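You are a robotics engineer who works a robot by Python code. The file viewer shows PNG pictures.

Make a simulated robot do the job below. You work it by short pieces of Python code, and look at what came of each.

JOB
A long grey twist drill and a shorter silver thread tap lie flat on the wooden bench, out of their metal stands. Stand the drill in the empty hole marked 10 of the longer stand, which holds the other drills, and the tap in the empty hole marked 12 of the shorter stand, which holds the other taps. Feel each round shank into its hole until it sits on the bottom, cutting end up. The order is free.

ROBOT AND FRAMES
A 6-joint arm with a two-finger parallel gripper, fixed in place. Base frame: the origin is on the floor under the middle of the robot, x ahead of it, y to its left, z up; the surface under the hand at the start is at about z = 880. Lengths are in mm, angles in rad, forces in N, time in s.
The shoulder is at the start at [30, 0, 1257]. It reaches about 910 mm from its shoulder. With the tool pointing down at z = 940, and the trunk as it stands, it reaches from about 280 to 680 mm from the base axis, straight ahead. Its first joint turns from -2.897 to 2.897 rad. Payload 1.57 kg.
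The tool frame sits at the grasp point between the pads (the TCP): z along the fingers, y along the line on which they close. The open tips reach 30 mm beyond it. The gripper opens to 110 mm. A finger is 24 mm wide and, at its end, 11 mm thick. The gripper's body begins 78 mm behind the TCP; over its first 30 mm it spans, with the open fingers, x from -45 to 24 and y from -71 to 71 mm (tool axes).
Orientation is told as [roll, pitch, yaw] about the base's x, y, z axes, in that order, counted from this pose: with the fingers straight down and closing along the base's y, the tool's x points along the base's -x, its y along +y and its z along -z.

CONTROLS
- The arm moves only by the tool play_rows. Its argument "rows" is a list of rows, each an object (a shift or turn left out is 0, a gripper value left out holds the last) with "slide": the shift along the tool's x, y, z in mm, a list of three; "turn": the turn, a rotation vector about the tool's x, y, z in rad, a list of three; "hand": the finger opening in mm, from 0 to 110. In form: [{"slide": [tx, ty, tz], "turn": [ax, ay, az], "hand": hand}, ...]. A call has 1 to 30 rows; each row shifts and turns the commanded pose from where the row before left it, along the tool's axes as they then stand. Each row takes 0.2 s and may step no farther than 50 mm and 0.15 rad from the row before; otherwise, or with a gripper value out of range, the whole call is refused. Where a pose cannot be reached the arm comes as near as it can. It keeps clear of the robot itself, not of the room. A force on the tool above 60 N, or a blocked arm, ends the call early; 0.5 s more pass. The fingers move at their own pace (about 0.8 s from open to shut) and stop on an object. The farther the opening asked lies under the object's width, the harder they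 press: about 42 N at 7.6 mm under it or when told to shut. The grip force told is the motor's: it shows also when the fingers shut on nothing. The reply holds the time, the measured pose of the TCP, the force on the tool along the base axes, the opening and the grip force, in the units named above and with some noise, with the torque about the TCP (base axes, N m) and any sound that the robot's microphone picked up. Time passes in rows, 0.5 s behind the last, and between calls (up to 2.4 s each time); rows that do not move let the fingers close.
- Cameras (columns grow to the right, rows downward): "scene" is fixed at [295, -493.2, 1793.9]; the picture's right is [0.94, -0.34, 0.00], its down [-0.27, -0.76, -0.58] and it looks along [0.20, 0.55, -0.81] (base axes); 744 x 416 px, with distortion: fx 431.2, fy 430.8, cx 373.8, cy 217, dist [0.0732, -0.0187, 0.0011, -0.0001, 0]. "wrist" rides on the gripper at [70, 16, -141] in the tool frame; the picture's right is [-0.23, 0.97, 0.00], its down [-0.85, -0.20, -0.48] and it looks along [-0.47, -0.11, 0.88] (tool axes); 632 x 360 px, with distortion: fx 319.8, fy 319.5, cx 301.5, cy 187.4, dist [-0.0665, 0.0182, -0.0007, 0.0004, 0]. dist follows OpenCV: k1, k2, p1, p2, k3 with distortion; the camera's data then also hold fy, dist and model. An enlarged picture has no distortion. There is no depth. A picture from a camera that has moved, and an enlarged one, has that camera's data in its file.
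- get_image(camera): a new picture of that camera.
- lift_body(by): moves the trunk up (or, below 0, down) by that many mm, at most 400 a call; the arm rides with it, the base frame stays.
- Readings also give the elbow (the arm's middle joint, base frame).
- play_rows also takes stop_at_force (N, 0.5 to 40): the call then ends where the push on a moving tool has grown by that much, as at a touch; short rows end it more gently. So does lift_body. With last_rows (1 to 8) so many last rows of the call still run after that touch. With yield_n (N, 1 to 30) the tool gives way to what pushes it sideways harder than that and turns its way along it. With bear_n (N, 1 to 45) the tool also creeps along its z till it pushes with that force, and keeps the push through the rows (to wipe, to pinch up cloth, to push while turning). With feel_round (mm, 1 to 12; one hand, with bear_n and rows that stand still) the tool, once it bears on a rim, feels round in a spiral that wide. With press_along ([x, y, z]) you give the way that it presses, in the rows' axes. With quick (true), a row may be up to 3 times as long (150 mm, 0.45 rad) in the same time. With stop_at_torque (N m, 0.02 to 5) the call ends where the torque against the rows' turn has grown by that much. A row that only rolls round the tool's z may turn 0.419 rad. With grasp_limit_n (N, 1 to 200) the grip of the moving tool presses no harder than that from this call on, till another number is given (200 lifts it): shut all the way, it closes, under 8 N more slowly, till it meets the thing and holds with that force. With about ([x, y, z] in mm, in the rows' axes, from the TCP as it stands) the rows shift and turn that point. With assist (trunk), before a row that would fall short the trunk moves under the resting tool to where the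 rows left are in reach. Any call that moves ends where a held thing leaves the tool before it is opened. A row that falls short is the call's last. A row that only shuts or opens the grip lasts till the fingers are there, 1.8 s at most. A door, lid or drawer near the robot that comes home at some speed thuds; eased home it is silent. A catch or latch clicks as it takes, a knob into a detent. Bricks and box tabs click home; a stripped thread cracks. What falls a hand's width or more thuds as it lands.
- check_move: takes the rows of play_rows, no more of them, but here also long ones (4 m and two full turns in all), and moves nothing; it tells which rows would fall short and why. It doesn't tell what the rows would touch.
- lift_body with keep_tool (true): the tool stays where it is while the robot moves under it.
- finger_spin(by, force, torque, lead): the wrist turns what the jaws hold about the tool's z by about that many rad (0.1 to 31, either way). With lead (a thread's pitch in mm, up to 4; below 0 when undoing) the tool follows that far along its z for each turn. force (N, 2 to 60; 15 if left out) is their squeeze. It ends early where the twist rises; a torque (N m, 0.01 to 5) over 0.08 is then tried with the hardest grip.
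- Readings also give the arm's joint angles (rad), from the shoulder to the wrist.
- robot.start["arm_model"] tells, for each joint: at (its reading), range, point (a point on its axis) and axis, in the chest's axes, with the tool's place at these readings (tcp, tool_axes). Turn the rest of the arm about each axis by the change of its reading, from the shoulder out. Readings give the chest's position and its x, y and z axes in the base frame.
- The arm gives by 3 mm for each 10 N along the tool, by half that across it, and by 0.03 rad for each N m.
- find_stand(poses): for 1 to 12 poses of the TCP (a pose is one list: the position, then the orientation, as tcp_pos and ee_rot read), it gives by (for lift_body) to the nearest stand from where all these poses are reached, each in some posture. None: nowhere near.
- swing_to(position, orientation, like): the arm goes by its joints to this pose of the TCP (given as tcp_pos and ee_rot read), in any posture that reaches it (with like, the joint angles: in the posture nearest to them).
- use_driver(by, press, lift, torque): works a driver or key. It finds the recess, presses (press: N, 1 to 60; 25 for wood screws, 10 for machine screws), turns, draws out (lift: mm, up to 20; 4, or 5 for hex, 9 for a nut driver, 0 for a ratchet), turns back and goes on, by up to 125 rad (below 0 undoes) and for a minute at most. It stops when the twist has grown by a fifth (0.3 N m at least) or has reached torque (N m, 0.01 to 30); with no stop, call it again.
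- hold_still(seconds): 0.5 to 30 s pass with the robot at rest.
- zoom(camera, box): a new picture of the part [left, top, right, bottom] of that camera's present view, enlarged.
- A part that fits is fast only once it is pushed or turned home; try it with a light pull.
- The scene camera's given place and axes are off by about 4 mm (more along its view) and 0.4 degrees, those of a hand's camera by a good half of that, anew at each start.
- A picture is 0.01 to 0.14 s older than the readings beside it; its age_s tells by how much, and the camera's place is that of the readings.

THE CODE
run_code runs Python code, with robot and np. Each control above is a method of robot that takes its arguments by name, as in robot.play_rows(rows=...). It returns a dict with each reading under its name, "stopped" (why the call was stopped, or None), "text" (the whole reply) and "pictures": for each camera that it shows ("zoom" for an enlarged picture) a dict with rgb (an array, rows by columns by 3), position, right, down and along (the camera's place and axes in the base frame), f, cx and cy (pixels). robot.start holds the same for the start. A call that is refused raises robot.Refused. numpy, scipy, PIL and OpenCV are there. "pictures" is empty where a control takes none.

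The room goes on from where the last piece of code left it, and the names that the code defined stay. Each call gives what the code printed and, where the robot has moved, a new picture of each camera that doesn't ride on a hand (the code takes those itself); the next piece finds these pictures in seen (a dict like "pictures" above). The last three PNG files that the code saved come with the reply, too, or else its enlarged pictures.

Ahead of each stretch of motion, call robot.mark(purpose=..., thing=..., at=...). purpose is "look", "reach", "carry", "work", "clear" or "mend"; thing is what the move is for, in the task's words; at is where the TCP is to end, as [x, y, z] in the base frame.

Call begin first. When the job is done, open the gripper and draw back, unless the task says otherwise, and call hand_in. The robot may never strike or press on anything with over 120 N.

Request:
begin()

```text
The code runs in /workdir/runs/start0.
clock: 0.0
tcp_pos: [527.2, 127.6, 1164.0]
ee_rot: [0.001, 0.0, 0.0]
force: [0.6, 0.9, 0.2]
torque: [-0.03, 0.0, -0.02]
finger_gap: 109.8
grasp_force: 0.1
joint angles: [-0.255, 0.574, 0.0, 1.491, -0.353, 1.267, -0.098]
elbow: [241.0, 54.6, 1521.6]
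trunk travel left (down, up): [-250.0, 340.0]
chest position: [0.2, 1.6, 1256.2]
chest axes: [[1.0, -0.0004, 0.0], [0.0004, 1.0, 0.0], [0.0, 0.0, 1.0]]
at 0 s; pictures: scene
```

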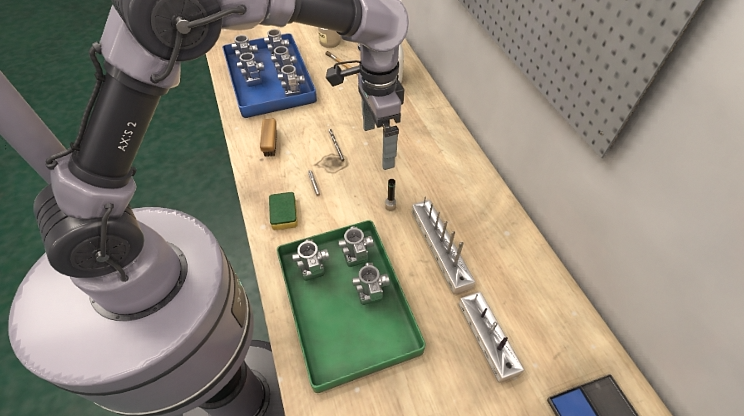

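```python
print(robot.start.keys())
print(robot.start['text'] if 'text' in robot.start else '')
print(robot.start['arm_model'])
from PIL import Image
import cv2
def save(p,name):
    Image.fromarray(np.asarray(p['rgb']).astype(np.uint8)).save(name)
def info(p):
    return {k:(v if k!='rgb' else np.shape(v)) for k,v in p.items()}
print(info(robot.start['pictures']['scene']))
r=robot.get_image(camera='wrist'); w0=r['pictures']['wrist']; print(info(w0)); save(w0,'w0.png')
r=robot.zoom(camera='scene',box=[290,115,370,205]); z1=r['pictures']['zoom']; print(info(z1)); save(z1,'z1.png')
r=robot.zoom(camera='scene',box=[400,185,540,390]); z2=r['pictures']['zoom']; print(info(z2)); save(z2,'z2.png')
```

```text
dict_keys(['stopped', 'text', 'clock', 'tcp_pos', 'ee_rot', 'force', 'torque', 'finger_gap', 'grasp_force', 'joint angles', 'elbow', 'trunk travel left (down, up)', 'chest position', 'chest axes', 'pictures', 'arm_model'])
clock: 0.0
tcp_pos: [527.2, 127.6, 1164.0]
ee_rot: [0.001, 0.0, 0.0]
force: [0.6, 0.9, 0.2]
torque: [-0.03, 0.0, -0.02]
finger_gap: 109.8
grasp_force: 0.1
joint angles: [-0.255, 0.574, 0.0, 1.491, -0.353, 1.267, -0.098]
elbow: [241.0, 54.6, 1521.6]
trunk travel left (down, up): [-250.0, 340.0]
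chest position: [0.2, 1.6, 1256.2]
chest axes: [[1.0, -0.0004, 0.0], [0.0004, 1.0, 0.0], [0.0, 0.0, 1.0]]
{'at': [-0.25412, 0.57421, 0.0, 1.49051, -0.35238, 1.26781, -0.09774], 'range': [[-2.86234, 2.86234], [-1.46608, 2.05949], [0.0, 0.0], [0.03491, 2.56563], [-2.86234, 2.86234], [-2.86234, 2.86234], [-3.00197, 3.00197]], 'point': [[30.0, 0.0, -161.9], [30.0, 0.0, 0.0], [84.1, 14.1, 86.5], [240.1, 54.6, 268.3], [343.2, 81.4, 252.4], [526.8, 129.1, 150.3], [526.8, 129.1, 80.3]], 'axis': [[0.0, 0.0, -1.0], [-0.2514, 0.9679, 0.0], [0.0, 0.0, 0.0], [-0.2514, 0.9679, 0.0], [0.8522, 0.2214, -0.474], [0.0848, 0.8618, -0.5002], [-0.0001, 0.0, -1.0]], 'slides': [False, False, False, False, False, False, False], 'tcp': [526.8, 129.1, -92.7], 'tool_axes': [[-1.0, 0.0004, 0.0001], [0.0004, 1.0, 0.0], [-0.0001, 0.0, -1.0]]}
{'position': array([ 295. , -493.2, 1793.9]), 'right': array([ 0.9412, -0.3377,  0.    ]), 'down': array([-0.2743, -0.7645, -0.5834]), 'along': array([ 0.197 ,  0.5491, -0.8122]), 'f': 431.2, 'cx': 373.8, 'cy': 217.0, 'fy': 430.8, 'dist': array([ 0.0732, -0.0187,  0.0011, -0.0001,  0.    ]), 'model': 'radial', 'age_s': 0.038, 'rgb': (416, 744, 3)}
{'position': array([ 455.7,  144.3, 1305.2]), 'right': array([ 2.285e-01,  9.736e-01, -4.000e-04]), 'down': array([ 0.8551, -0.2005,  0.4781]), 'along': array([ 0.4654, -0.1096, -0.8783]), 'f': 319.8, 'cx': 301.5, 'cy': 187.4, 'fy': 319.5, 'dist': array([-0.0665,  0.0182, -0.0007,  0.0004,  0.    ]), 'model': 'radial', 'age_s': 0.047, 'rgb': (360, 632, 3)}
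{'position': array([ 295. , -493.2, 1793.9]), 'right': array([ 0.9412, -0.3377,  0.    ]), 'down': array([-0.2743, -0.7645, -0.5834]), 'along': array([ 0.197 ,  0.5491, -0.8122]), 'f': 2002.7, 'cx': 574.8, 'cy': 472.5, 'age_s': 0.038, 'rgb': (417, 744, 3)}
{'position': array([ 295. , -493.2, 1793.9]), 'right': array([ 0.9412, -0.3377,  0.    ]), 'down': array([-0.2743, -0.7645, -0.5834]), 'along': array([ 0.197 ,  0.5491, -0.8122]), 'f': 885.5, 'cx': 176.4, 'cy': 65.6, 'age_s': 0.038, 'rgb': (417, 744, 3)}
at 0 s; pictures: w0.png, z1.png, z2.png
```

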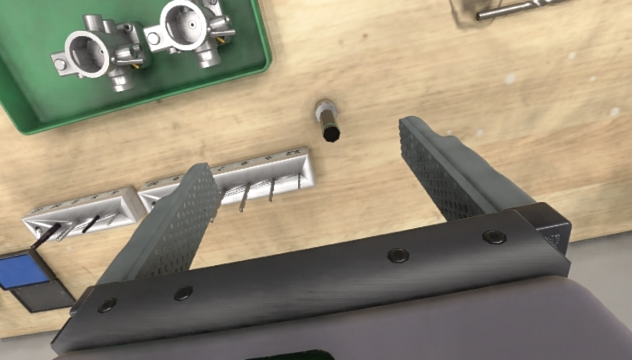

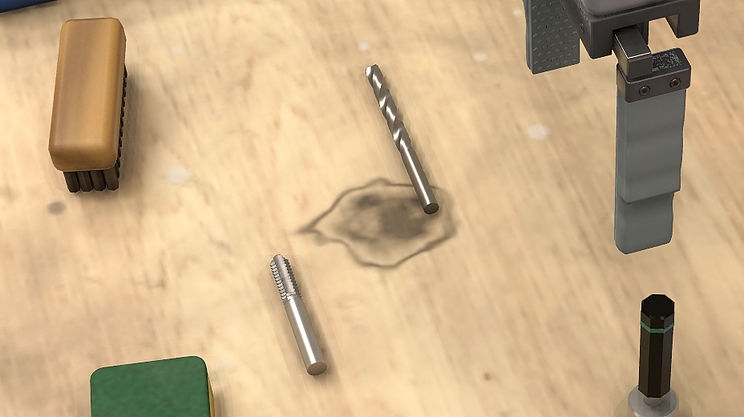

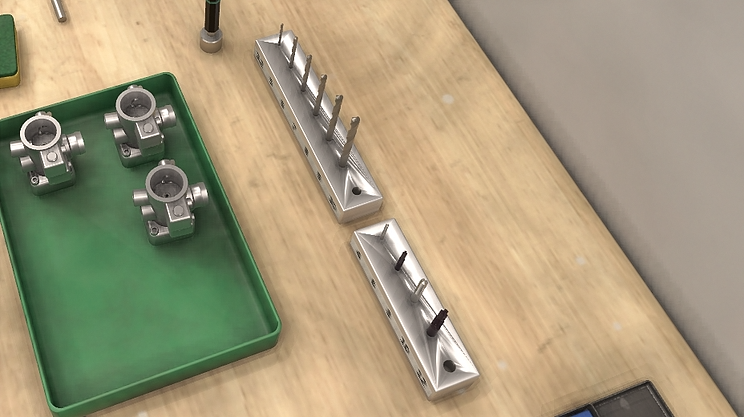

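```python
def zoom(cam,box,name):
    r=robot.zoom(camera=cam,box=box); p=r['pictures']['zoom']; save(p,name); print(name,{k:p[k] for k in ['f','cx','cy']},p['rgb'].shape); return p
z3=zoom('scene',[400,240,524,310],'z3.png')
z4=zoom('scene',[440,320,564,390],'z4.png')
z5=zoom('scene',[270,125,394,200],'z5.png')
```

```text
z3.png {'f': 2571.5, 'cx': -149.9, 'cy': -135.8} (417, 744, 3)
z4.png {'f': 2586.8, 'cx': -384.9, 'cy': -607.6} (417, 744, 3)
z5.png {'f': 2401.0, 'cx': 603.4, 'cy': 511.2} (417, 744, 3)
at 0 s; pictures: z3.png, z4.png, z5.png
```

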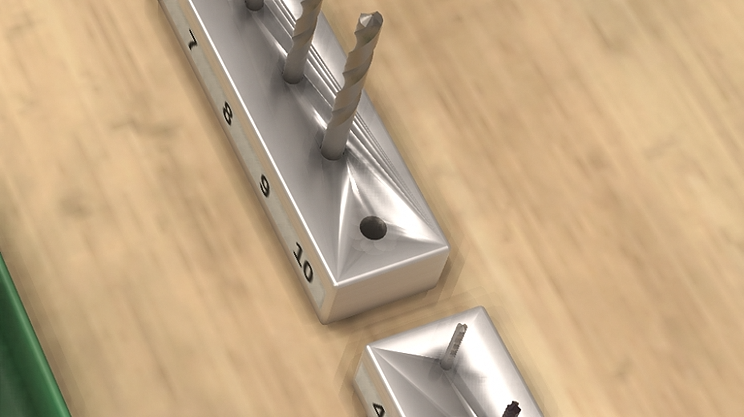

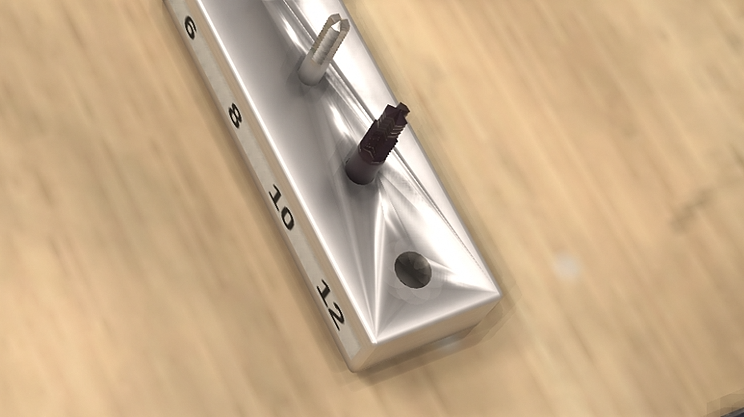

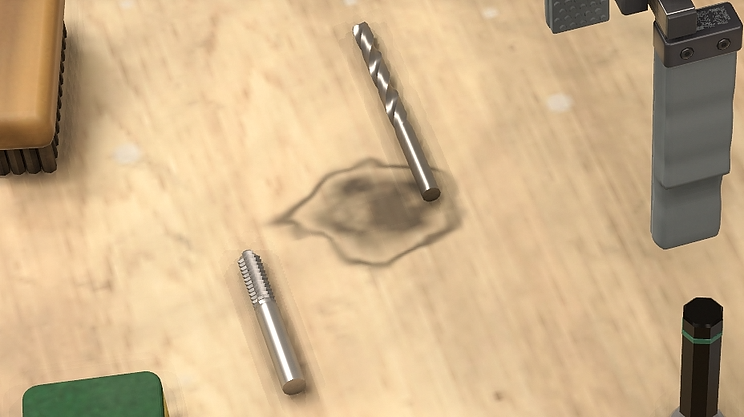

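```python
z6=zoom('wrist',[10,160,160,250],'z6.png')
z7=zoom('wrist',[130,130,330,240],'z7.png')
z8=zoom('wrist',[440,0,600,60],'z8.png')
```

```text
z6.png {'f': 1208.8, 'cx': 1165.8, 'cy': 107.7} (357, 632, 3)
z7.png {'f': 992.7, 'cx': 543.3, 'cy': 186.0} (357, 632, 3)
z8.png {'f': 1159.7, 'cx': -512.8, 'cy': 724.1} (357, 632, 3)
at 0 s; pictures: z6.png, z7.png, z8.png
```

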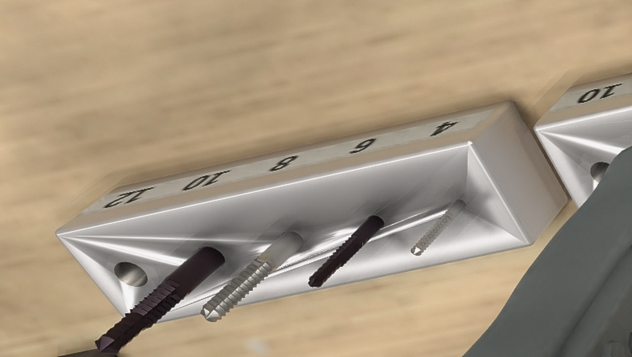

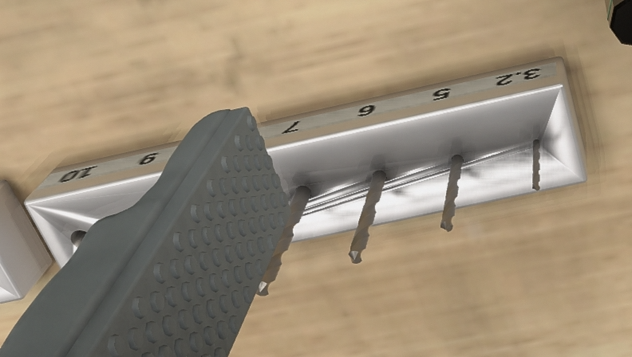

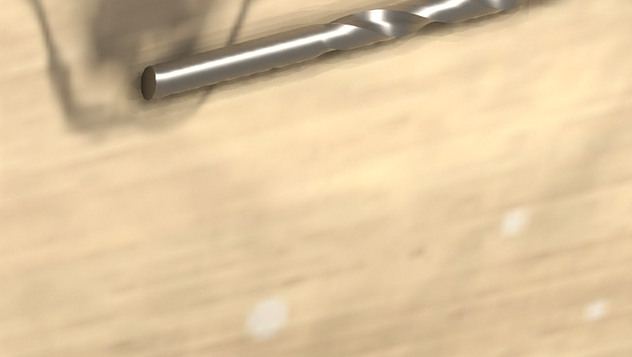

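```python
def ray(p,u,v):
    if 'dist' in p:
        K=np.array([[p['f'],0,p['cx']],[0,p['fy'],p['cy']],[0,0,1]])
        x,y=cv2.undistortPoints(np.array([[[u,v]]],float),K,np.array(p['dist'],float))[0,0]
    else:
        x,y=(u-p['cx'])/p['f'],(v-p['cy'])/p['f']
    d=x*np.array(p['right'])+y*np.array(p['down'])+np.array(p['along'])
    return np.array(p['position'],float),d/np.linalg.norm(d)
def onz(p,u,v,z):
    o,d=ray(p,u,v); return o+d*(z-o[2])/d[2]
def tri(*obs):
    A=np.zeros((3,3));b=np.zeros(3);R=[]
    for p,u,v in obs:
        o,d=ray(p,u,v);M=np.eye(3)-np.outer(d,d);A+=M;b+=M@o;R.append((o,M))
    X=np.linalg.solve(A,b)
    return X.round(1),[round(float(np.linalg.norm(M@(X-o))),1) for o,M in R]
def proj(p,X):
    X=np.atleast_2d(np.array(X,float))-np.array(p['position'])
    c=np.stack([X@np.array(p['right']),X@np.array(p['down']),X@np.array(p['along'])],1)
    if 'dist' in p:
        K=np.array([[p['f'],0,p['cx']],[0,p['fy'],p['cy']],[0,0,1]])
        return cv2.projectPoints(c,np.zeros(3),np.zeros(3),K,np.array(p['dist'],float))[0][:,0]
    return np.stack([p['f']*c[:,0]/c[:,2]+p['cx'],p['f']*c[:,1]/c[:,2]+p['cy']],1)
print('hole12',tri((z4,412.5,269.5),(z6,130.5,273.5)))
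print('hole10',tri((z3,373,228),(z6,603,172)))
print('tapstand corner near-left top',tri((z4,374,343),(z6,57,235)))
print('tapstand corner far-left top',tri((z3,368,346),(z6,469,143)))
print('tapstand corner far-right top',tri((z3,483,307),(z6,529,244)))
print('drillstand corner near-left top',tri((z3,335,285),(z6,535,126)),tri((z3,335,285),(z7,25,203)))
print('drill end',tri((z5,431,194),(z8,148,83)))
print('tap10 tip',tri((z4,402,108),(z6,103,346)))
print('tap8 tip',tri((z4,338,20),(z6,209,314)))
for n,(u,v) in dict(d_end=(431,194),d_tip=(359,24),t_end=(294,386),t_tip=(247,253)).items():
    print(n,onz(z5,u,v,885).round(1))
print('driver',onz(z2,210,46,880).round(1), tri((z5,702,308),(w0,331.5,133)))
```

```text
hole12 (array([ 642.9, -330. ,  907.8]), [1.9, 1.9])
hole10 (array([ 643.3, -123.6,  906.5]), [1.4, 1.4])
tapstand corner near-left top (array([ 619.2, -346.9,  907.3]), [2.5, 2.5])
tapstand corner far-left top (array([ 619.5, -167.6,  906.5]), [1.6, 1.6])
tapstand corner far-right top (array([ 667.6, -167.6,  906.2]), [1.6, 1.6])
drillstand corner near-left top (array([ 619. , -140.3,  905.5]), [1.4, 1.4]) (array([ 619.3, -140.4,  906.1]), [1.8, 1.8])
drill end (array([503.4, 357.5, 866.8]), [0.6, 0.6])
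tap10 tip (array([ 643.2, -292.8,  964.1]), [0.9, 0.9])
tap8 tip (array([ 642.6, -256.3,  955.8]), [1.7, 1.7])
d_end [499.8 340.6 885. ]
d_tip [500.5 474.4 885. ]
t_end [399.7 242.1 885. ]
t_tip [400.3 333.2 885. ]
driver [568.  139.3 880. ] (array([572.5, 149.8, 976.3]), [0.0, 0.0])
at 0 s; pictures: none, as the robot has not moved
```

```python
sc=robot.start['pictures']['scene']
print('carb2',tri((z2,134,102),(w0,184,24)))
print('carb3',tri((z2,166,182),(w0,88,54)))
print('carb1',onz(z2,40,130,945).round())
print('tray corner far right',tri((z2,168,73),(w0,270,66)), 'near right',tri((z2,279,335),(w0,24,133)))
for n,(u,v,z) in dict(tray_nl=(312,390,900),tray_fl=(278,247,900),sponge1=(270,195,905),sponge2=(295,193,905),sponge3=(297,222,905),brush1=(262,120,915),brush2=(276,119,915),brush3=(275,148,915),blue1=(240,111,900),blue2=(316,95,900),bluecarb=(288,69,945),pad1=(548,397,890),pad2=(610,375,890)).items():
    print(n,onz(sc,u,v,z).round())
z9=zoom('scene',[320,50,440,180],'z9.png')
z10=zoom('wrist',[370,100,500,190],'z10.png')
z11=zoom('scene',[200,20,420,130],'z11.png')
```

```text
carb2 (array([434.6,  33.7, 968.4]), [0.7, 0.7])
carb3 (array([435.2, -72.6, 967.5]), [0.9, 0.9])
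carb1 [327.  49. 945.]
tray corner far right (array([497. ,  96.4, 911.3]), [1.3, 1.3]) near right (array([ 496.2, -246.1,  912.1]), [2.8, 2.8])
tray_nl [ 257. -241.  900.]
tray_fl [263. 105. 900.]
sponge1 [278. 267. 905.]
sponge2 [341. 251. 905.]
sponge3 [324. 158. 905.]
brush1 [316. 547. 915.]
brush2 [356. 538. 915.]
brush3 [327. 421. 915.]
blue1 [261. 626. 900.]
blue2 [500. 623. 900.]
bluecarb [440. 718. 945.]
pad1 [ 688. -404.  890.]
pad2 [ 827. -408.  890.]
z9.png {'f': 1397.4, 'cx': 351.8, 'cy': 536.7} (417, 744, 3)
z10.png {'f': 1235.5, 'cx': -210.7, 'cy': 346.7} (357, 632, 3)
z11.png {'f': 1474.5, 'cx': 586.4, 'cy': 688.1} (417, 744, 3)
at 0 s; pictures: z9.png, z10.png, z11.png
```

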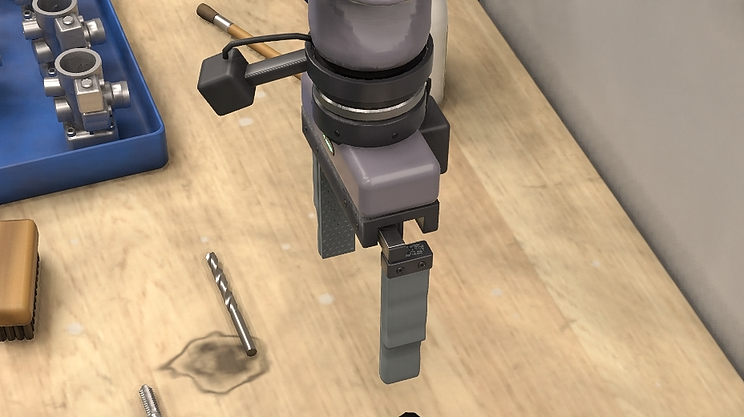

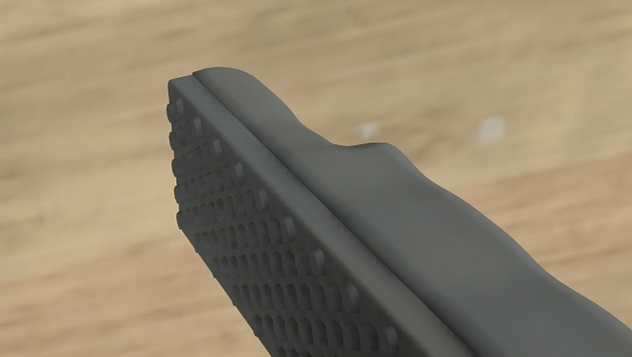

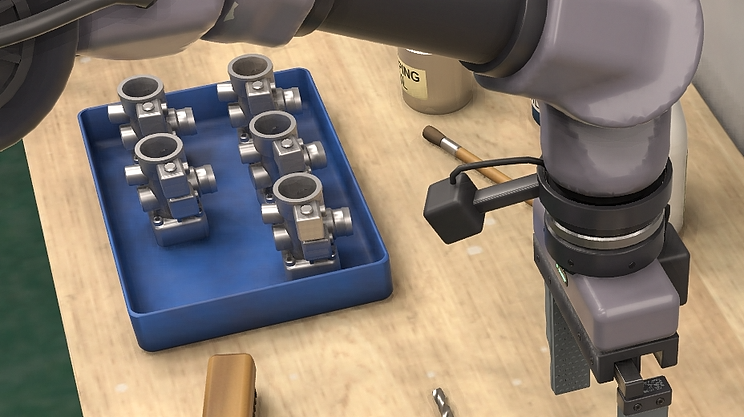

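```python
from scipy.spatial.transform import Rotation as Ro
from scipy.optimize import least_squares
am=robot.start['arm_model']
R0=np.array([[-1,0,0],[0,1,0],[0,0,-1.]]).T
def R_of(rpy): return Ro.from_euler('xyz',rpy).as_matrix()@R0
def rpy_of(R): return Ro.from_matrix(R@R0.T).as_euler('xyz')
chest0=np.array(robot.start['chest position'])
AT=np.array(am['at']);PT=np.array(am['point']);AX=np.array(am['axis']);RG=np.array(am['range'])
idx=[0,1,3,4,5,6]
def fk(q,ch=chest0,pts=False):
    R=np.eye(3);t=np.zeros(3);P=[]
    for i in idx:
        a=AX[i]/np.linalg.norm(AX[i]);Ri=Ro.from_rotvec(a*(q[i]-AT[i])).as_matrix()
        P.append(R@PT[i]+t+ch)
        t=t+R@(PT[i]-Ri@PT[i]);R=R@Ri
    p=R@np.array(am['tcp'])+t+ch;Rt=R@np.array(am['tool_axes']).T
    return (p,Rt,np.array(P)) if pts else (p,Rt)
def ik(p,R,q0,ch=chest0):
    def f(x):
        q=np.zeros(7);q[idx]=x;pp,RR=fk(q,ch)
        return np.r_[pp-p,300*Ro.from_matrix(RR@R.T).as_rotvec()]
    x0=np.clip(np.array(q0)[idx],RG[idx,0]+1e-3,RG[idx,1]-1e-3)
    s=least_squares(f,x0,bounds=(RG[idx,0],RG[idx,1]));q=np.zeros(7);q[idx]=s.x
    return q,np.linalg.norm(s.fun)
def frame(a,h,th,side):
    # a: bit axis (shank->cutting end); h: unit vector across the bit along which the fingers mainly point
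    z=np.cos(th)*h-np.sin(th)*a
    x=side*(np.cos(th)*a+np.sin(th)*h)   # side +1: camera on the cutting end's side
    return np.stack([x,np.cross(z,x),z],1)
def path_ik(poses,q,n=12,ch=chest0):
    out=[]
    for (p0,Ra),(p1,Rb) in zip(poses[:-1],poses[1:]):
        rv=Ro.from_matrix(Rb@Ra.T).as_rotvec();worst=0;mx=0
        for s in np.linspace(0,1,n+1)[1:]:
            q2,e=ik(p0+(p1-p0)*s,Ro.from_rotvec(rv*s).as_matrix()@Ra,q,ch);worst=max(worst,e);mx=max(mx,abs(q2-q).max());q=q2
        out.append((q[idx].round(2),round(worst,1),round(mx,2),round(np.linalg.norm(rv),2)))
    return out,q
Y=np.array([0,1.,0]);Z=np.array([0,0,1.]);X=np.array([1.,0,0])
ps=np.array(robot.start['tcp_pos']);Rs=R_of(robot.start['ee_rot'])
for side in (1,-1):
  for thd in (20,30,45):
    th=np.radians(thd)
    Rp=frame(Y,-Z,th,side)
    for phd in (0,30,55):
        ph=np.radians(phd);h=np.array([np.cos(ph),np.sin(ph),0]);Rq=frame(Z,h,th,side)
        o,q=path_ik([(ps,Rs),(np.array([500,405,885])-25*Rp[:,2],Rp),(np.array([643,-124,950])-25*Rq[:,2],Rq)],AT,8)
        print(side,thd,phd,o)
```

```text
1 20 0 [(array([-0.81,  1.64,  0.22, -0.8 ,  1.81,  1.85]), np.float64(22.5), np.float64(0.4), np.float64(1.6)), (array([0.51, 2.06, 0.03, 1.48, 0.98, 0.9 ]), np.float64(233.8), np.float64(0.82), np.float64(2.09))]
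1 20 30 [(array([-0.81,  1.64,  0.22, -0.8 ,  1.81,  1.85]), np.float64(22.5), np.float64(0.4), np.float64(1.6)), (array([0.62, 1.98, 0.03, 0.95, 1.53, 0.81]), np.float64(178.7), np.float64(0.33), np.float64(1.82))]
1 20 55 [(array([-0.81,  1.64,  0.22, -0.8 ,  1.81,  1.85]), np.float64(22.5), np.float64(0.4), np.float64(1.6)), (array([0.62, 1.91, 0.03, 0.65, 1.86, 0.63]), np.float64(135.5), np.float64(0.26), np.float64(1.66))]
1 30 0 [(array([-0.85,  1.65,  0.22, -0.96,  1.91,  1.84]), np.float64(49.4), np.float64(0.58), np.float64(1.64)), (array([0.47, 1.89, 0.03, 0.82, 0.94, 1.62]), np.float64(218.0), np.float64(0.64), np.float64(2.09))]
1 30 30 [(array([-0.85,  1.65,  0.22, -0.96,  1.91,  1.84]), np.float64(49.4), np.float64(0.58), np.float64(1.64)), (array([0.58, 1.88, 0.03, 0.72, 1.49, 1.04]), np.float64(167.8), np.float64(0.32), np.float64(1.82))]
1 30 55 [(array([-0.85,  1.65,  0.22, -0.96,  1.91,  1.84]), np.float64(49.4), np.float64(0.58), np.float64(1.64)), (array([0.59, 1.84, 0.03, 0.5 , 1.81, 0.75]), np.float64(129.8), np.float64(0.25), np.float64(1.66))]
1 45 0 [(array([-0.91,  1.68,  0.22, -1.19,  2.08,  1.78]), np.float64(90.2), np.float64(0.77), np.float64(1.72)), (array([0.33, 1.7 , 0.03, 0.04, 1.19, 2.28]), np.float64(177.2), np.float64(0.34), np.float64(2.09))]
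1 45 30 [(array([-0.91,  1.68,  0.22, -1.19,  2.08,  1.78]), np.float64(90.2), np.float64(0.77), np.float64(1.72)), (array([0.49, 1.75, 0.03, 0.33, 1.51, 1.39]), np.float64(145.4), np.float64(0.3), np.float64(1.82))]
1 45 55 [(array([-0.91,  1.68,  0.22, -1.19,  2.08,  1.78]), np.float64(90.2), np.float64(0.77), np.float64(1.72)), (array([0.51, 1.75, 0.03, 0.25, 1.77, 0.94]), np.float64(114.4), np.float64(0.25), np.float64(1.66))]
-1 20 0 [(array([-0.81,  1.64,  0.22, -0.8 ,  1.81, -1.29]), np.float64(22.4), np.float64(0.57), np.float64(1.6)), (array([ 0.51,  2.06,  0.03,  1.48,  0.98, -2.24]), np.float64(233.8), np.float64(0.82), np.float64(2.09))]
-1 20 30 [(array([-0.81,  1.64,  0.22, -0.8 ,  1.81, -1.29]), np.float64(22.4), np.float64(0.57), np.float64(1.6)), (array([ 0.62,  1.98,  0.03,  0.95,  1.53, -2.34]), np.float64(178.7), np.float64(0.33), np.float64(1.82))]
-1 20 55 [(array([-0.81,  1.64,  0.22, -0.8 ,  1.81, -1.29]), np.float64(22.4), np.float64(0.57), np.float64(1.6)), (array([ 0.62,  1.91,  0.03,  0.65,  1.86, -2.52]), np.float64(135.5), np.float64(0.26), np.float64(1.66))]
-1 30 0 [(array([-0.85,  1.65,  0.22, -0.96,  1.91, -1.3 ]), np.float64(49.4), np.float64(0.58), np.float64(1.64)), (array([ 0.47,  1.89,  0.03,  0.82,  0.94, -1.53]), np.float64(218.0), np.float64(0.64), np.float64(2.09))]
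-1 30 30 [(array([-0.85,  1.65,  0.22, -0.96,  1.91, -1.3 ]), np.float64(49.4), np.float64(0.58), np.float64(1.64)), (array([ 0.58,  1.88,  0.03,  0.72,  1.49, -2.1 ]), np.float64(167.8), np.float64(0.32), np.float64(1.82))]
-1 30 55 [(array([-0.85,  1.65,  0.22, -0.96,  1.91, -1.3 ]), np.float64(49.4), np.float64(0.58), np.float64(1.64)), (array([ 0.59,  1.84,  0.03,  0.5 ,  1.81, -2.39]), np.float64(129.8), np.float64(0.25), np.float64(1.66))]
-1 45 0 [(array([-0.91,  1.68,  0.22, -1.19,  2.08, -1.36]), np.float64(90.2), np.float64(0.56), np.float64(1.72)), (array([ 0.33,  1.7 ,  0.03,  0.04,  1.19, -0.86]), np.float64(177.2), np.float64(0.34), np.float64(2.09))]
-1 45 30 [(array([-0.91,  1.68,  0.22, -1.19,  2.08, -1.36]), np.float64(90.2), np.float64(0.56), np.float64(1.72)), (array([ 0.49,  1.75,  0.03,  0.33,  1.51, -1.76]), np.float64(145.4), np.float64(0.3), np.float64(1.82))]
-1 45 55 [(array([-0.91,  1.68,  0.22, -1.19,  2.08, -1.36]), np.float64(90.2), np.float64(0.56), np.float64(1.72)), (array([ 0.51,  1.75,  0.03,  0.25,  1.77, -2.2 ]), np.float64(114.4), np.float64(0.25), np.float64(1.66))]
at 0 s; pictures: none, as the robot has not moved
```

```python
np.set_printoptions(suppress=True,linewidth=200)
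rng=np.random.default_rng(0)
def allik(p,R,ch=chest0,n=24):
    S=[]
    for k in range(n):
        q0=np.zeros(7);q0[idx]=rng.uniform(RG[idx,0],RG[idx,1]);q0[0]=-np.arctan2(p[1],p[0]);q0[1]=1.0;q0[3]=1.3
        q,e=ik(p,R,q0,ch)
        if e<1 and not any(abs(q-s).max()<0.05 for s in S):S.append(q)
    return [s[idx].round(2) for s in S]
for dz in (0,-100):
  ch=chest0+[0,0,dz]
  for thd in (0,10,15):
    th=np.radians(thd);Rp=frame(Y,-Z,th,1)
    print('dz',dz,'th',thd,'pick drill',allik(np.array([500,400,885])-25*Rp[:,2],Rp,ch,10))
    for phd in (15,35):
        ph=np.radians(phd);h=np.array([np.cos(ph),np.sin(ph),0]);Rq=frame(Z,h,th,1)
        print('    place ph',phd,allik(np.array([643,-124,945])-25*Rq[:,2],Rq,ch,10))
```

```text
dz 0 th 0 pick drill [array([-0.7 ,  1.3 ,  0.91, -0.29,  1.09,  1.98]), array([-0.7 ,  1.3 ,  0.91, -2.85, -1.09, -0.57])]
    place ph 15 [array([ 0.5 ,  1.46,  1.61,  1.79,  1.84, -0.53])]
    place ph 35 [array([ 0.62,  1.53,  1.27, -0.7 , -1.76, -2.28]), array([ 0.62,  1.53,  1.27,  1.35,  1.76, -0.23])]
dz 0 th 10 pick drill [array([-0.76,  1.48,  0.53, -2.84, -1.49, -0.33]), array([-0.76,  1.48,  0.53, -0.56,  1.49,  1.95])]
    place ph 15 [array([ 0.5 ,  1.33,  1.72,  1.9 ,  1.59, -0.41]), array([ 0.5 ,  1.33,  1.72, -0.3 , -1.59, -2.61])]
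    place ph 35 [array([ 0.61,  1.4 ,  1.4 ,  1.4 ,  1.54, -0.12]), array([ 0.61,  1.4 ,  1.4 , -0.85, -1.54, -2.36])]
dz 0 th 15 pick drill []
    place ph 15 [array([ 0.49,  1.26,  1.76,  1.95,  1.45, -0.34]), array([ 0.49,  1.26,  1.76, -0.36, -1.45, -2.64])]
    place ph 35 [array([ 0.6 ,  1.34,  1.45,  1.41,  1.42, -0.06]), array([ 0.6 ,  1.34,  1.45, -0.91, -1.42, -2.38])]
dz -100 th 0 pick drill [array([-0.7 ,  1.1 ,  0.99, -2.8 , -1.24, -0.53]), array([-0.7 ,  1.1 ,  0.99, -0.34,  1.24,  1.93])]
    place ph 15 [array([ 0.5 ,  1.17,  1.85,  1.81,  1.79, -0.48]), array([ 0.5 ,  1.17,  1.85, -0.21, -1.79, -2.5 ])]
    place ph 35 [array([ 0.62,  1.25,  1.53, -0.71, -1.75, -2.26]), array([ 0.62,  1.25,  1.53,  1.35,  1.75, -0.2 ])]
dz -100 th 10 pick drill [array([-0.76,  1.26,  0.67, -2.8 , -1.59, -0.3 ]), array([-0.76,  1.26,  0.67, -0.6 ,  1.59,  1.9 ])]
    place ph 15 [array([ 0.5 ,  1.04,  1.92, -0.35, -1.51, -2.57]), array([ 0.5 ,  1.04,  1.92,  1.91,  1.51, -0.31])]
    place ph 35 [array([ 0.61,  1.13,  1.61, -0.87, -1.51, -2.31]), array([ 0.61,  1.13,  1.61,  1.39,  1.51, -0.05])]
dz -100 th 15 pick drill [array([-0.78,  1.43,  0.33, -0.8 ,  1.91,  1.76]), array([-0.78,  1.43,  0.32, -2.71, -1.91, -0.15])]
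    place ph 15 [array([ 0.49,  0.98,  1.94, -0.42, -1.36, -2.59]), array([ 0.49,  0.98,  1.94,  1.95,  1.36, -0.22])]
    place ph 35 [array([0.6 , 1.08, 1.63, 1.39, 1.4 , 0.04]), array([ 0.6 ,  1.08,  1.63, -0.95, -1.4 , -2.31])]
at 0 s; pictures: none, as the robot has not moved
```

```python
from scipy.interpolate import CubicSpline, PchipInterpolator
from scipy.spatial.transform import RotationSpline, Slerp
S={'p':ps.copy(),'R':Rs.copy(),'q':AT.copy(),'last':robot.start,'hand':110.}
def upd(r):
    S['last']=r;S['pm']=np.array(r['tcp_pos'],float);S['Rm']=R_of(r['ee_rot']);S['q']=np.array(r['joint angles'],float);S['ch']=np.array(r['chest position'],float)
upd(robot.start)
def rows_from(poses,p0=None,R0_=None,hands=None):
    p=S['p'] if p0 is None else p0;R=S['R'] if R0_ is None else R0_;rows=[]
    for k,(pn,Rn) in enumerate(poses):
        row={'slide':[float(v) for v in R.T@(pn-p)],'turn':[float(v) for v in Ro.from_matrix(R.T@Rn).as_rotvec()]}
        if hands is not None and hands[k] is not None: row['hand']=float(hands[k])
        rows.append(row);p,R=pn,Rn
    return rows
def smooth(way,vmax=42,wmax=0.125,n=None,ramp=0.22):
    # way: list of (p,R), first = present pose; flowing path with eased ends
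    P=np.array([w[0] for w in way]);Rr=Ro.from_matrix(np.array([w[1] for w in way]))
    d=[max(np.linalg.norm(P[i+1]-P[i])/vmax,(Rr[i].inv()*Rr[i+1]).magnitude()/wmax,1e-3) for i in range(len(way)-1)]
    t=np.r_[0,np.cumsum(d)]
    fp=PchipInterpolator(t,P) ; fr=Slerp(t,Rr)
    tt=np.linspace(0,t[-1],400);PP=fp(tt);RR=fr(tt)
    c=np.maximum(np.linalg.norm(np.diff(PP,axis=0),axis=1)/vmax,(RR[:-1].inv()*RR[1:]).magnitude()/wmax)+1e-9
    c=np.r_[0,np.cumsum(c)]
    if n is None:n=max(2,int(np.ceil(c[-1]/(1-ramp))))
    u=(np.arange(n)+0.5)/n;v=np.minimum(1,np.minimum(u,1-u)/ramp);s=np.cumsum(v)/v.sum()*c[-1]
    ts=np.clip(np.interp(s,c,tt),0,t[-1])
    return [(fp(x),fr(x).as_matrix()) for x in ts]
def play(poses,hands=None,**kw):
    rows=rows_from(poses,hands=hands)
    r=robot.play_rows(rows=rows,**kw);upd(r)
    if r['stopped'] is None and 'bear_n' not in kw: S['p'],S['R']=poses[-1][0].copy(),poses[-1][1].copy()
    else: S['p'],S['R']=S['pm'].copy(),S['Rm'].copy()
    print(r['text']);print('err to plan',(S['pm']-poses[-1][0]).round(1),Ro.from_matrix(S['Rm']@poses[-1][1].T).as_rotvec().round(4))
    return r
def joints_along(poses):
    q=S['q'].copy();out=[]
    for p,R in poses:
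        q,e=ik(p,R,q,S['ch']);out.append(np.r_[q[idx],e])
    return np.array(out)
def pic(cam,name):
    p=robot.get_image(camera=cam)['pictures'][cam];save(p,name);return p
thD=np.radians(8)
RpD=frame(Y,-Z,thD,1)
gD=np.array([501,412,883.])
preD=gD-25*RpD[:,2]+[0,0,85]
poses=smooth([(S['p'],S['R']),(preD,RpD)])
print(preD,len(poses));print(joints_along(poses).round(2))
print(robot.check_move(rows=rows_from(poses+[(gD-25*RpD[:,2],RpD)]))['text'])
```

```text
[501.         415.47932752 992.75670172] 17
[[-0.25  0.57  1.49 -0.35  1.26 -0.08  0.  ]
 [-0.27  0.58  1.5  -0.35  1.25 -0.01  0.  ]
 [-0.3   0.6   1.5  -0.35  1.22  0.12  0.  ]
 [-0.35  0.63  1.49 -0.35  1.19  0.29  0.  ]
 [-0.39  0.66  1.48 -0.36  1.17  0.47  0.  ]
 [-0.44  0.7   1.46 -0.37  1.16  0.64  0.  ]
 [-0.48  0.74  1.42 -0.38  1.15  0.81  0.  ]
 [-0.52  0.78  1.38 -0.4   1.16  0.98  0.  ]
 [-0.56  0.83  1.33 -0.41  1.17  1.14  0.  ]
 [-0.6   0.89  1.26 -0.43  1.2   1.29  0.  ]
 [-0.63  0.95  1.19 -0.45  1.23  1.43  0.  ]
 [-0.67  1.01  1.1  -0.47  1.28  1.57  0.  ]
 [-0.7   1.09  0.99 -0.49  1.34  1.69  0.  ]
 [-0.73  1.17  0.86 -0.51  1.41  1.8   0.  ]
 [-0.75  1.24  0.75 -0.54  1.48  1.86  0.  ]
 [-0.76  1.29  0.66 -0.55  1.53  1.9   0.  ]
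 [-0.76  1.3   0.63 -0.56  1.55  1.91  0.  ]]
every row is in reach
at 0 s; pictures: scene
```

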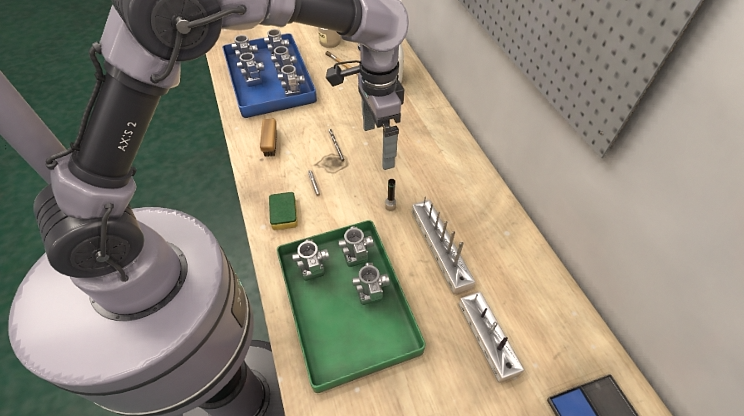

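```python
robot.mark(purpose='reach',thing='twist drill',at=[float(v) for v in gD-25*RpD[:,2]])
n=len(poses)
r=play(poses,hands=list(np.linspace(110,36,n+1)[1:]))
w1=pic('wrist','w1.png');print(info(w1))
s1=zoom('scene',[280,90,400,200],'s1.png')
```

```text
clock: 3.9
tcp_pos: [500.9, 416.7, 992.6]
ee_rot: [-0.002, -0.142, -1.577]
force: [0.2, -0.7, -0.2]
torque: [-0.01, 0.01, 0.01]
finger_gap: 35.7
grasp_force: 0.0
joint angles: [-0.763, 1.326, 0.0, 0.585, -0.574, 1.59, 1.897]
elbow: [278.7, 233.9, 1307.0]
joints allow a turn about the tool's z of: [1.047, -4.887]
trunk travel left (down, up): [-250.0, 340.0]
chest position: [0.3, 1.9, 1256.2]
chest axes: [[1.0, 0.0, -0.0001], [0.0, 1.0, -0.0002], [0.0001, 0.0002, 1.0]]
err to plan [-0.1  1.2 -0.2] [-0.0024  0.002  -0.0065]
{'position': array([ 518.2,  505.8, 1122.3]), 'right': array([ 0.9729, -0.2295,  0.0282]), 'down': array([-0.2008, -0.7778,  0.5957]), 'along': array([-0.1148, -0.5852, -0.8027]), 'f': 319.8, 'cx': 301.5, 'cy': 187.4, 'fy': 319.5, 'dist': array([-0.0665,  0.0182, -0.0007,  0.0004,  0.    ]), 'model': 'radial', 'age_s': 0.024, 'rgb': (360, 632, 3)}
s1.png {'f': 1642.4, 'cx': 500.0, 'cy': 481.4} (417, 744, 3)
at 4 s; pictures: scene, w1.png, s1.png
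```

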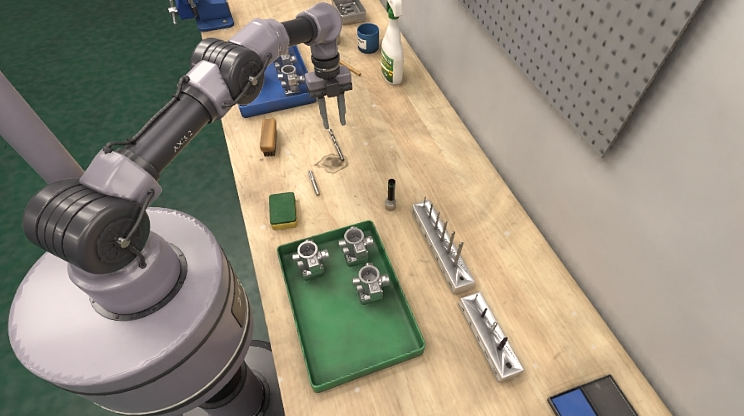

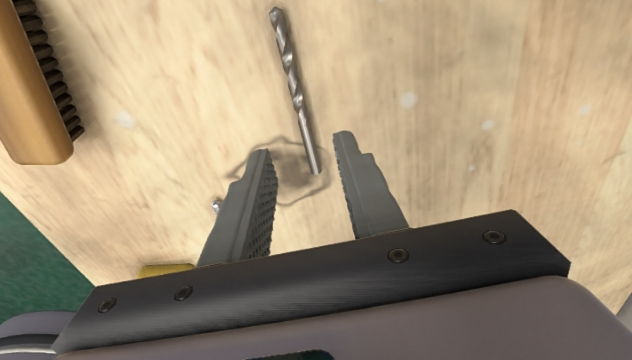

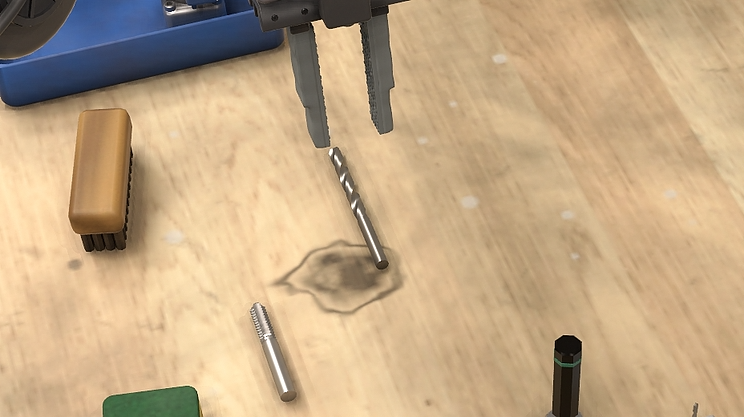

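```python
w1a=zoom('wrist',[230,0,350,70],'w1a.png')
w1b=zoom('wrist',[245,120,375,195],'w1b.png')
print('end',tri((w1,316.5,172),(z5,431,194)),tri((w1,316.5,172),(z8,148,83)))
print('tip',tri((w1,275,8),(z5,359,24)))
print('spot1',tri((w1,407,100),(z5,559,103)))
print('spot2',tri((w1,125,119),(z5,127,154)))
print('spot3',tri((w1,487.5,125),(s1,568,215)),tri((w1,487.5,125),(z8,514,222)))
print('spot4',tri((w1,584,110.5),(s1,671,195)),tri((w1,584,110.5),(w0,572,56)))
```

```text
w1a.png {'f': 1554.5, 'cx': 373.5, 'cy': 933.3} (357, 632, 3)
w1b.png {'f': 1514.2, 'cx': 275.4, 'cy': 321.1} (357, 632, 3)
end (array([500.8, 343.8, 881.4]), [0.2, 0.2]) (array([501. , 347.6, 887.1]), [0.4, 0.4])
tip (array([501.2, 480.2, 879.7]), [0.5, 0.5])
spot1 (array([586.7, 390.3, 874.7]), [0.0, 0.0])
spot2 (array([358.6, 431.3, 876.1]), [1.3, 1.3])
spot3 (array([655. , 351.2, 875.1]), [0.8, 0.8]) (array([572.7, 413.7, 972.7]), [25.7, 25.7])
spot4 (array([739.8, 345.1, 874.7]), [1.2, 1.2]) (array([582.9, 419.1, 991. ]), [43.2, 43.2])
at 4 s; pictures: w1a.png, w1b.png
```

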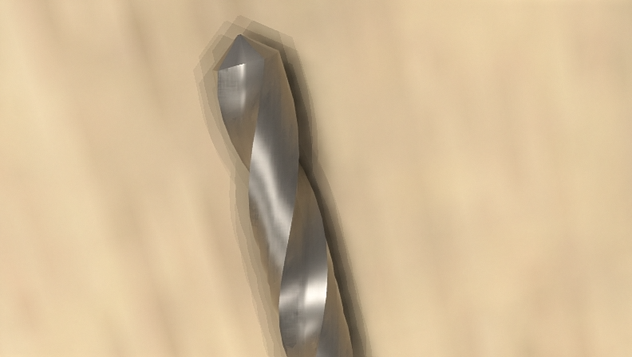

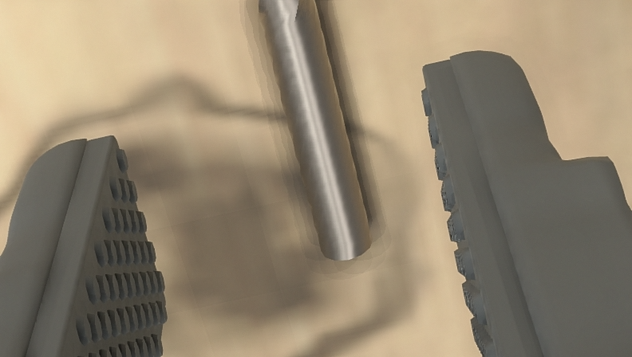

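```python
print('tip',onz(w1a,241,35,880).round(1),'end top',onz(w1b,347,260,885).round(1),'end sides',onz(w1b,320,248,880).round(1),onz(w1b,371,237,880).round(1))
print('mid sides',onz(w1b,270,40,880).round(1),onz(w1b,322,30,880).round(1))
def toolpt(v,pm=None,Rm=None): return (S['pm'] if pm is None else pm)+(S['Rm'] if Rm is None else Rm)@np.array(v,float)
g=35.7/2
print(proj(w1b,[toolpt([12,-g,30]),toolpt([12,g,30]),toolpt([-12,-g,30]),toolpt([12,-g,0]),toolpt([12,g,0]),toolpt([12,-g-11,30]),toolpt([12,g+11,30])]).round())
print(proj(s1,[toolpt([-12,-g,30]),toolpt([-12,g,30])]).round())
```

```text
tip [501.  481.3 880. ] end top [500.8 343.5 885. ] end sides [495.9 344.1 880. ] [505.9 344.1 880. ]
mid sides [496.7 389.1 880. ] [506.  388.7 880. ]
[[107. 107.]
 [401.  42.]
 [160. 281.]
 [ 78. 211.]
 [423. 138.]
 [ 19. 126.]
 [494.  21.]]
[[329. 138.]
 [376. 127.]]
at 4 s; pictures: none, as the robot has not moved
```

```python
def sync(): S['p'],S['R']=S['pm'].copy(),S['Rm'].copy()
sync()
gD=np.array([500.6,413,880.])
pt=gD-26*RpD[:,2]; print(pt)
p1=pt.copy();p1[2]=917
poses=smooth([(S['p'],S['R']),(p1,RpD)],vmax=22)
r=play(poses,hands=[26]*len(poses))
w2=pic('wrist','w2.png')
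sync()
poses=[(p1-[0,0,1.5*k],RpD) for k in range(1,13)]
r=play(poses,stop_at_force=3)
w3=pic('wrist','w3.png')
s3=zoom('scene',[300,115,380,175],'s3.png')
```

```text
[500.6        416.61850062 905.74696979]
clock: 5.3
tcp_pos: [500.3, 415.7, 918.6]
ee_rot: [0.004, -0.14, -1.567]
force: [-0.4, 0.1, 0.1]
torque: [-0.03, 0.02, 0.04]
finger_gap: 26.0
grasp_force: 0.1
joint angles: [-0.764, 1.489, 0.0, 0.483, -0.548, 1.506, 1.932]
elbow: [278.3, 237.2, 1249.2]
joints allow a turn about the tool's z of: [1.047, -4.887]
trunk travel left (down, up): [-250.0, 340.0]
chest position: [-0.0, 1.5, 1256.2]
chest axes: [[1.0, 0.0, 0.0002], [0.0, 1.0, 0.0001], [-0.0002, -0.0001, 1.0]]
err to plan [-0.3 -0.9  1.6] [-0.0004 -0.004   0.0044]
clock: 6.7
tcp_pos: [501.1, 417.8, 910.2]
ee_rot: [-0.003, -0.139, -1.568]
force: [0.2, 0.1, -0.2]
torque: [0.04, 0.02, 0.01]
finger_gap: 26.0
grasp_force: 0.0
joint angles: [-0.763, 1.532, 0.0, 0.412, -0.555, 1.543, 1.909]
elbow: [276.9, 237.2, 1233.0]
joints allow a turn about the tool's z of: [1.222, -4.887]
trunk travel left (down, up): [-250.0, 340.0]
chest position: [0.1, 1.5, 1256.2]
chest axes: [[1.0, 0.0, 0.0001], [0.0, 1.0, 0.0001], [-0.0001, -0.0001, 1.0]]
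stopped in row 5: the force on the tool changed by as much as was asked; the commanded pose now lies on the row's line, as far along as the tool got
err to plan [ 0.5  1.2 11.2] [0.0006 0.003  0.0024]
s3.png {'f': 3005.4, 'cx': 606.9, 'cy': 709.1} (417, 744, 3)
at 7 s; pictures: scene, w2.png, w3.png, s3.png
```

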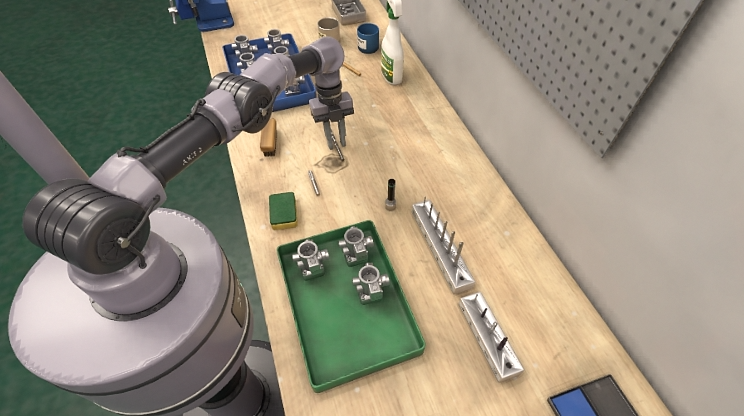

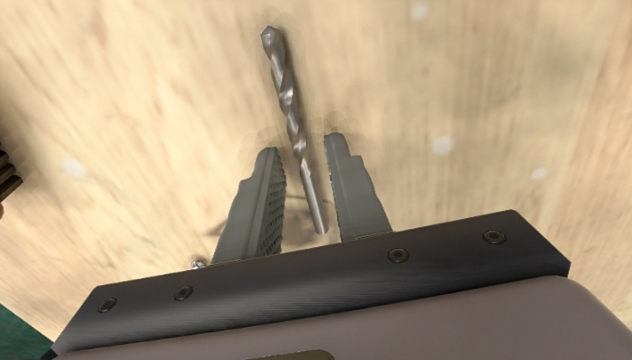

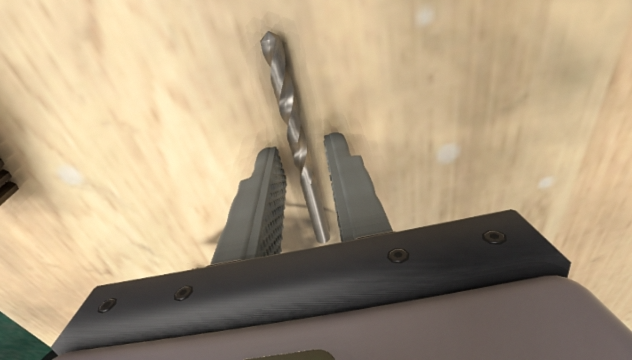

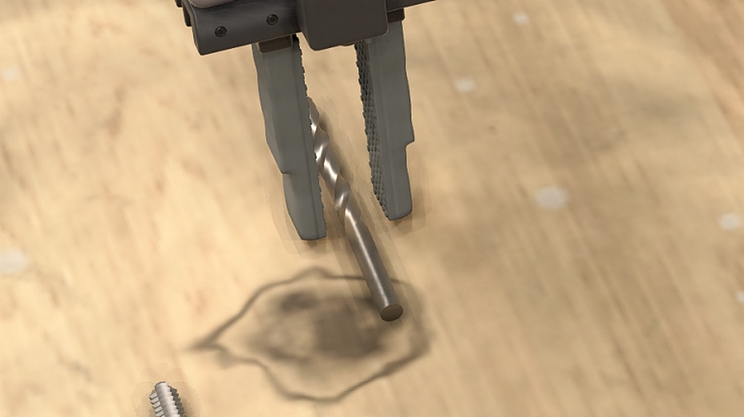

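```python
w3a=zoom('wrist',[230,20,350,90],'w3a.png')
w3b=zoom('wrist',[235,110,375,250],'w3b.png')
s3b=zoom('scene',[320,132,360,166],'s3b.png')
print('spot1',tri((w1,407,100),(w3,447.5,154),(w2,443,145)))
print('spot2',tri((w1,125,119),(w3,69,175),(w2,72,168)))
print('spot3',tri((w1,487.5,125),(w3,545.5,183),(w2,539.5,174)))
print('tip',tri((w1a,241,35),(w3,270,31),(w2,270,25.5)))
```

```text
w3a.png {'f': 1569.7, 'cx': 374.1, 'cy': 838.7} (357, 632, 3)
w3b.png {'f': 810.7, 'cx': 307.0, 'cy': 197.6} (357, 632, 3)
s3b.png {'f': 5299.8, 'cx': 786.2, 'cy': 1043.2} (417, 744, 3)
spot1 (array([584.4, 394.6, 883.5]), [0.2, 0.9, 1.1])
spot2 (array([362.4, 434.7, 884.2]), [0.6, 0.5, 0.8])
spot3 (array([651.9, 355. , 881.8]), [0.4, 1.3, 0.9])
tip (array([501.9, 482.4, 889.6]), [0.3, 0.5, 0.8])
at 7 s; pictures: w3a.png, w3b.png, s3b.png
```

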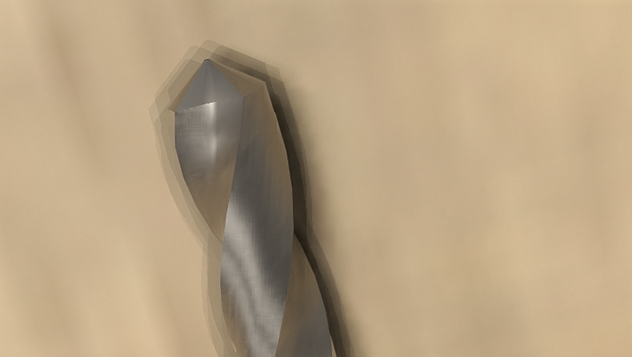

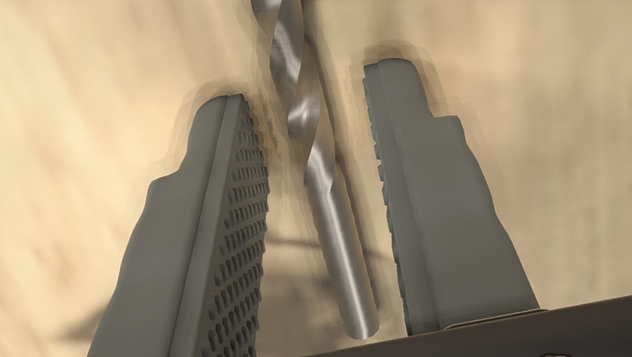

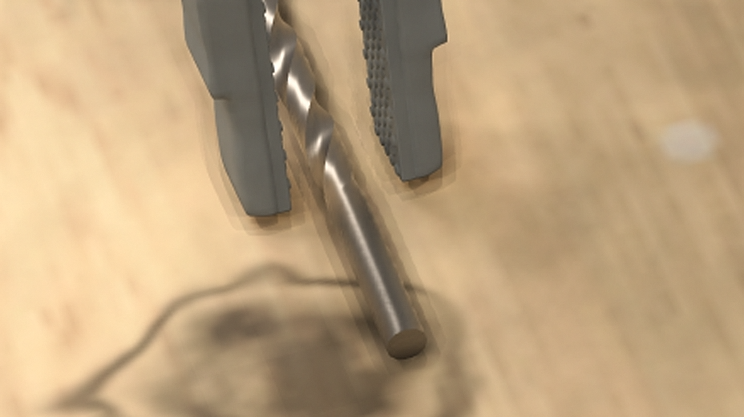

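```python
r=robot.play_rows(rows=[{'hand':0}]);upd(r);print(r['text'])
GD=dict(p=S['pm'].copy(),R=S['Rm'].copy())
w4=pic('wrist','w4.png')
w4a=zoom('wrist',[200,20,400,250],'w4a.png')
s4=zoom('scene',[310,125,370,170],'s4.png')
```

```text
clock: 7.5
tcp_pos: [501.2, 417.9, 910.1]
ee_rot: [-0.003, -0.139, -1.568]
force: [0.2, 0.1, 0.6]
mean force: [-0.07, 0.44, 0.24]
torque: [0.04, 0.0, -0.01]
finger_gap: 8.3
grasp_force: 42.3
joint angles: [-0.763, 1.532, 0.0, 0.412, -0.555, 1.543, 1.909]
elbow: [276.9, 237.2, 1233.0]
joints allow a turn about the tool's z of: [1.222, -4.887]
trunk travel left (down, up): [-250.0, 340.0]
chest position: [0.2, 1.6, 1256.2]
chest axes: [[1.0, 0.0, 0.0], [0.0, 1.0, 0.0], [0.0, 0.0, 1.0]]
w4a.png {'f': 487.2, 'cx': 318.4, 'cy': 260.9} (357, 632, 3)
s4.png {'f': 4009.1, 'cx': 685.4, 'cy': 853.7} (417, 744, 3)
at 8 s; pictures: scene, w4.png, w4a.png, s4.png
```

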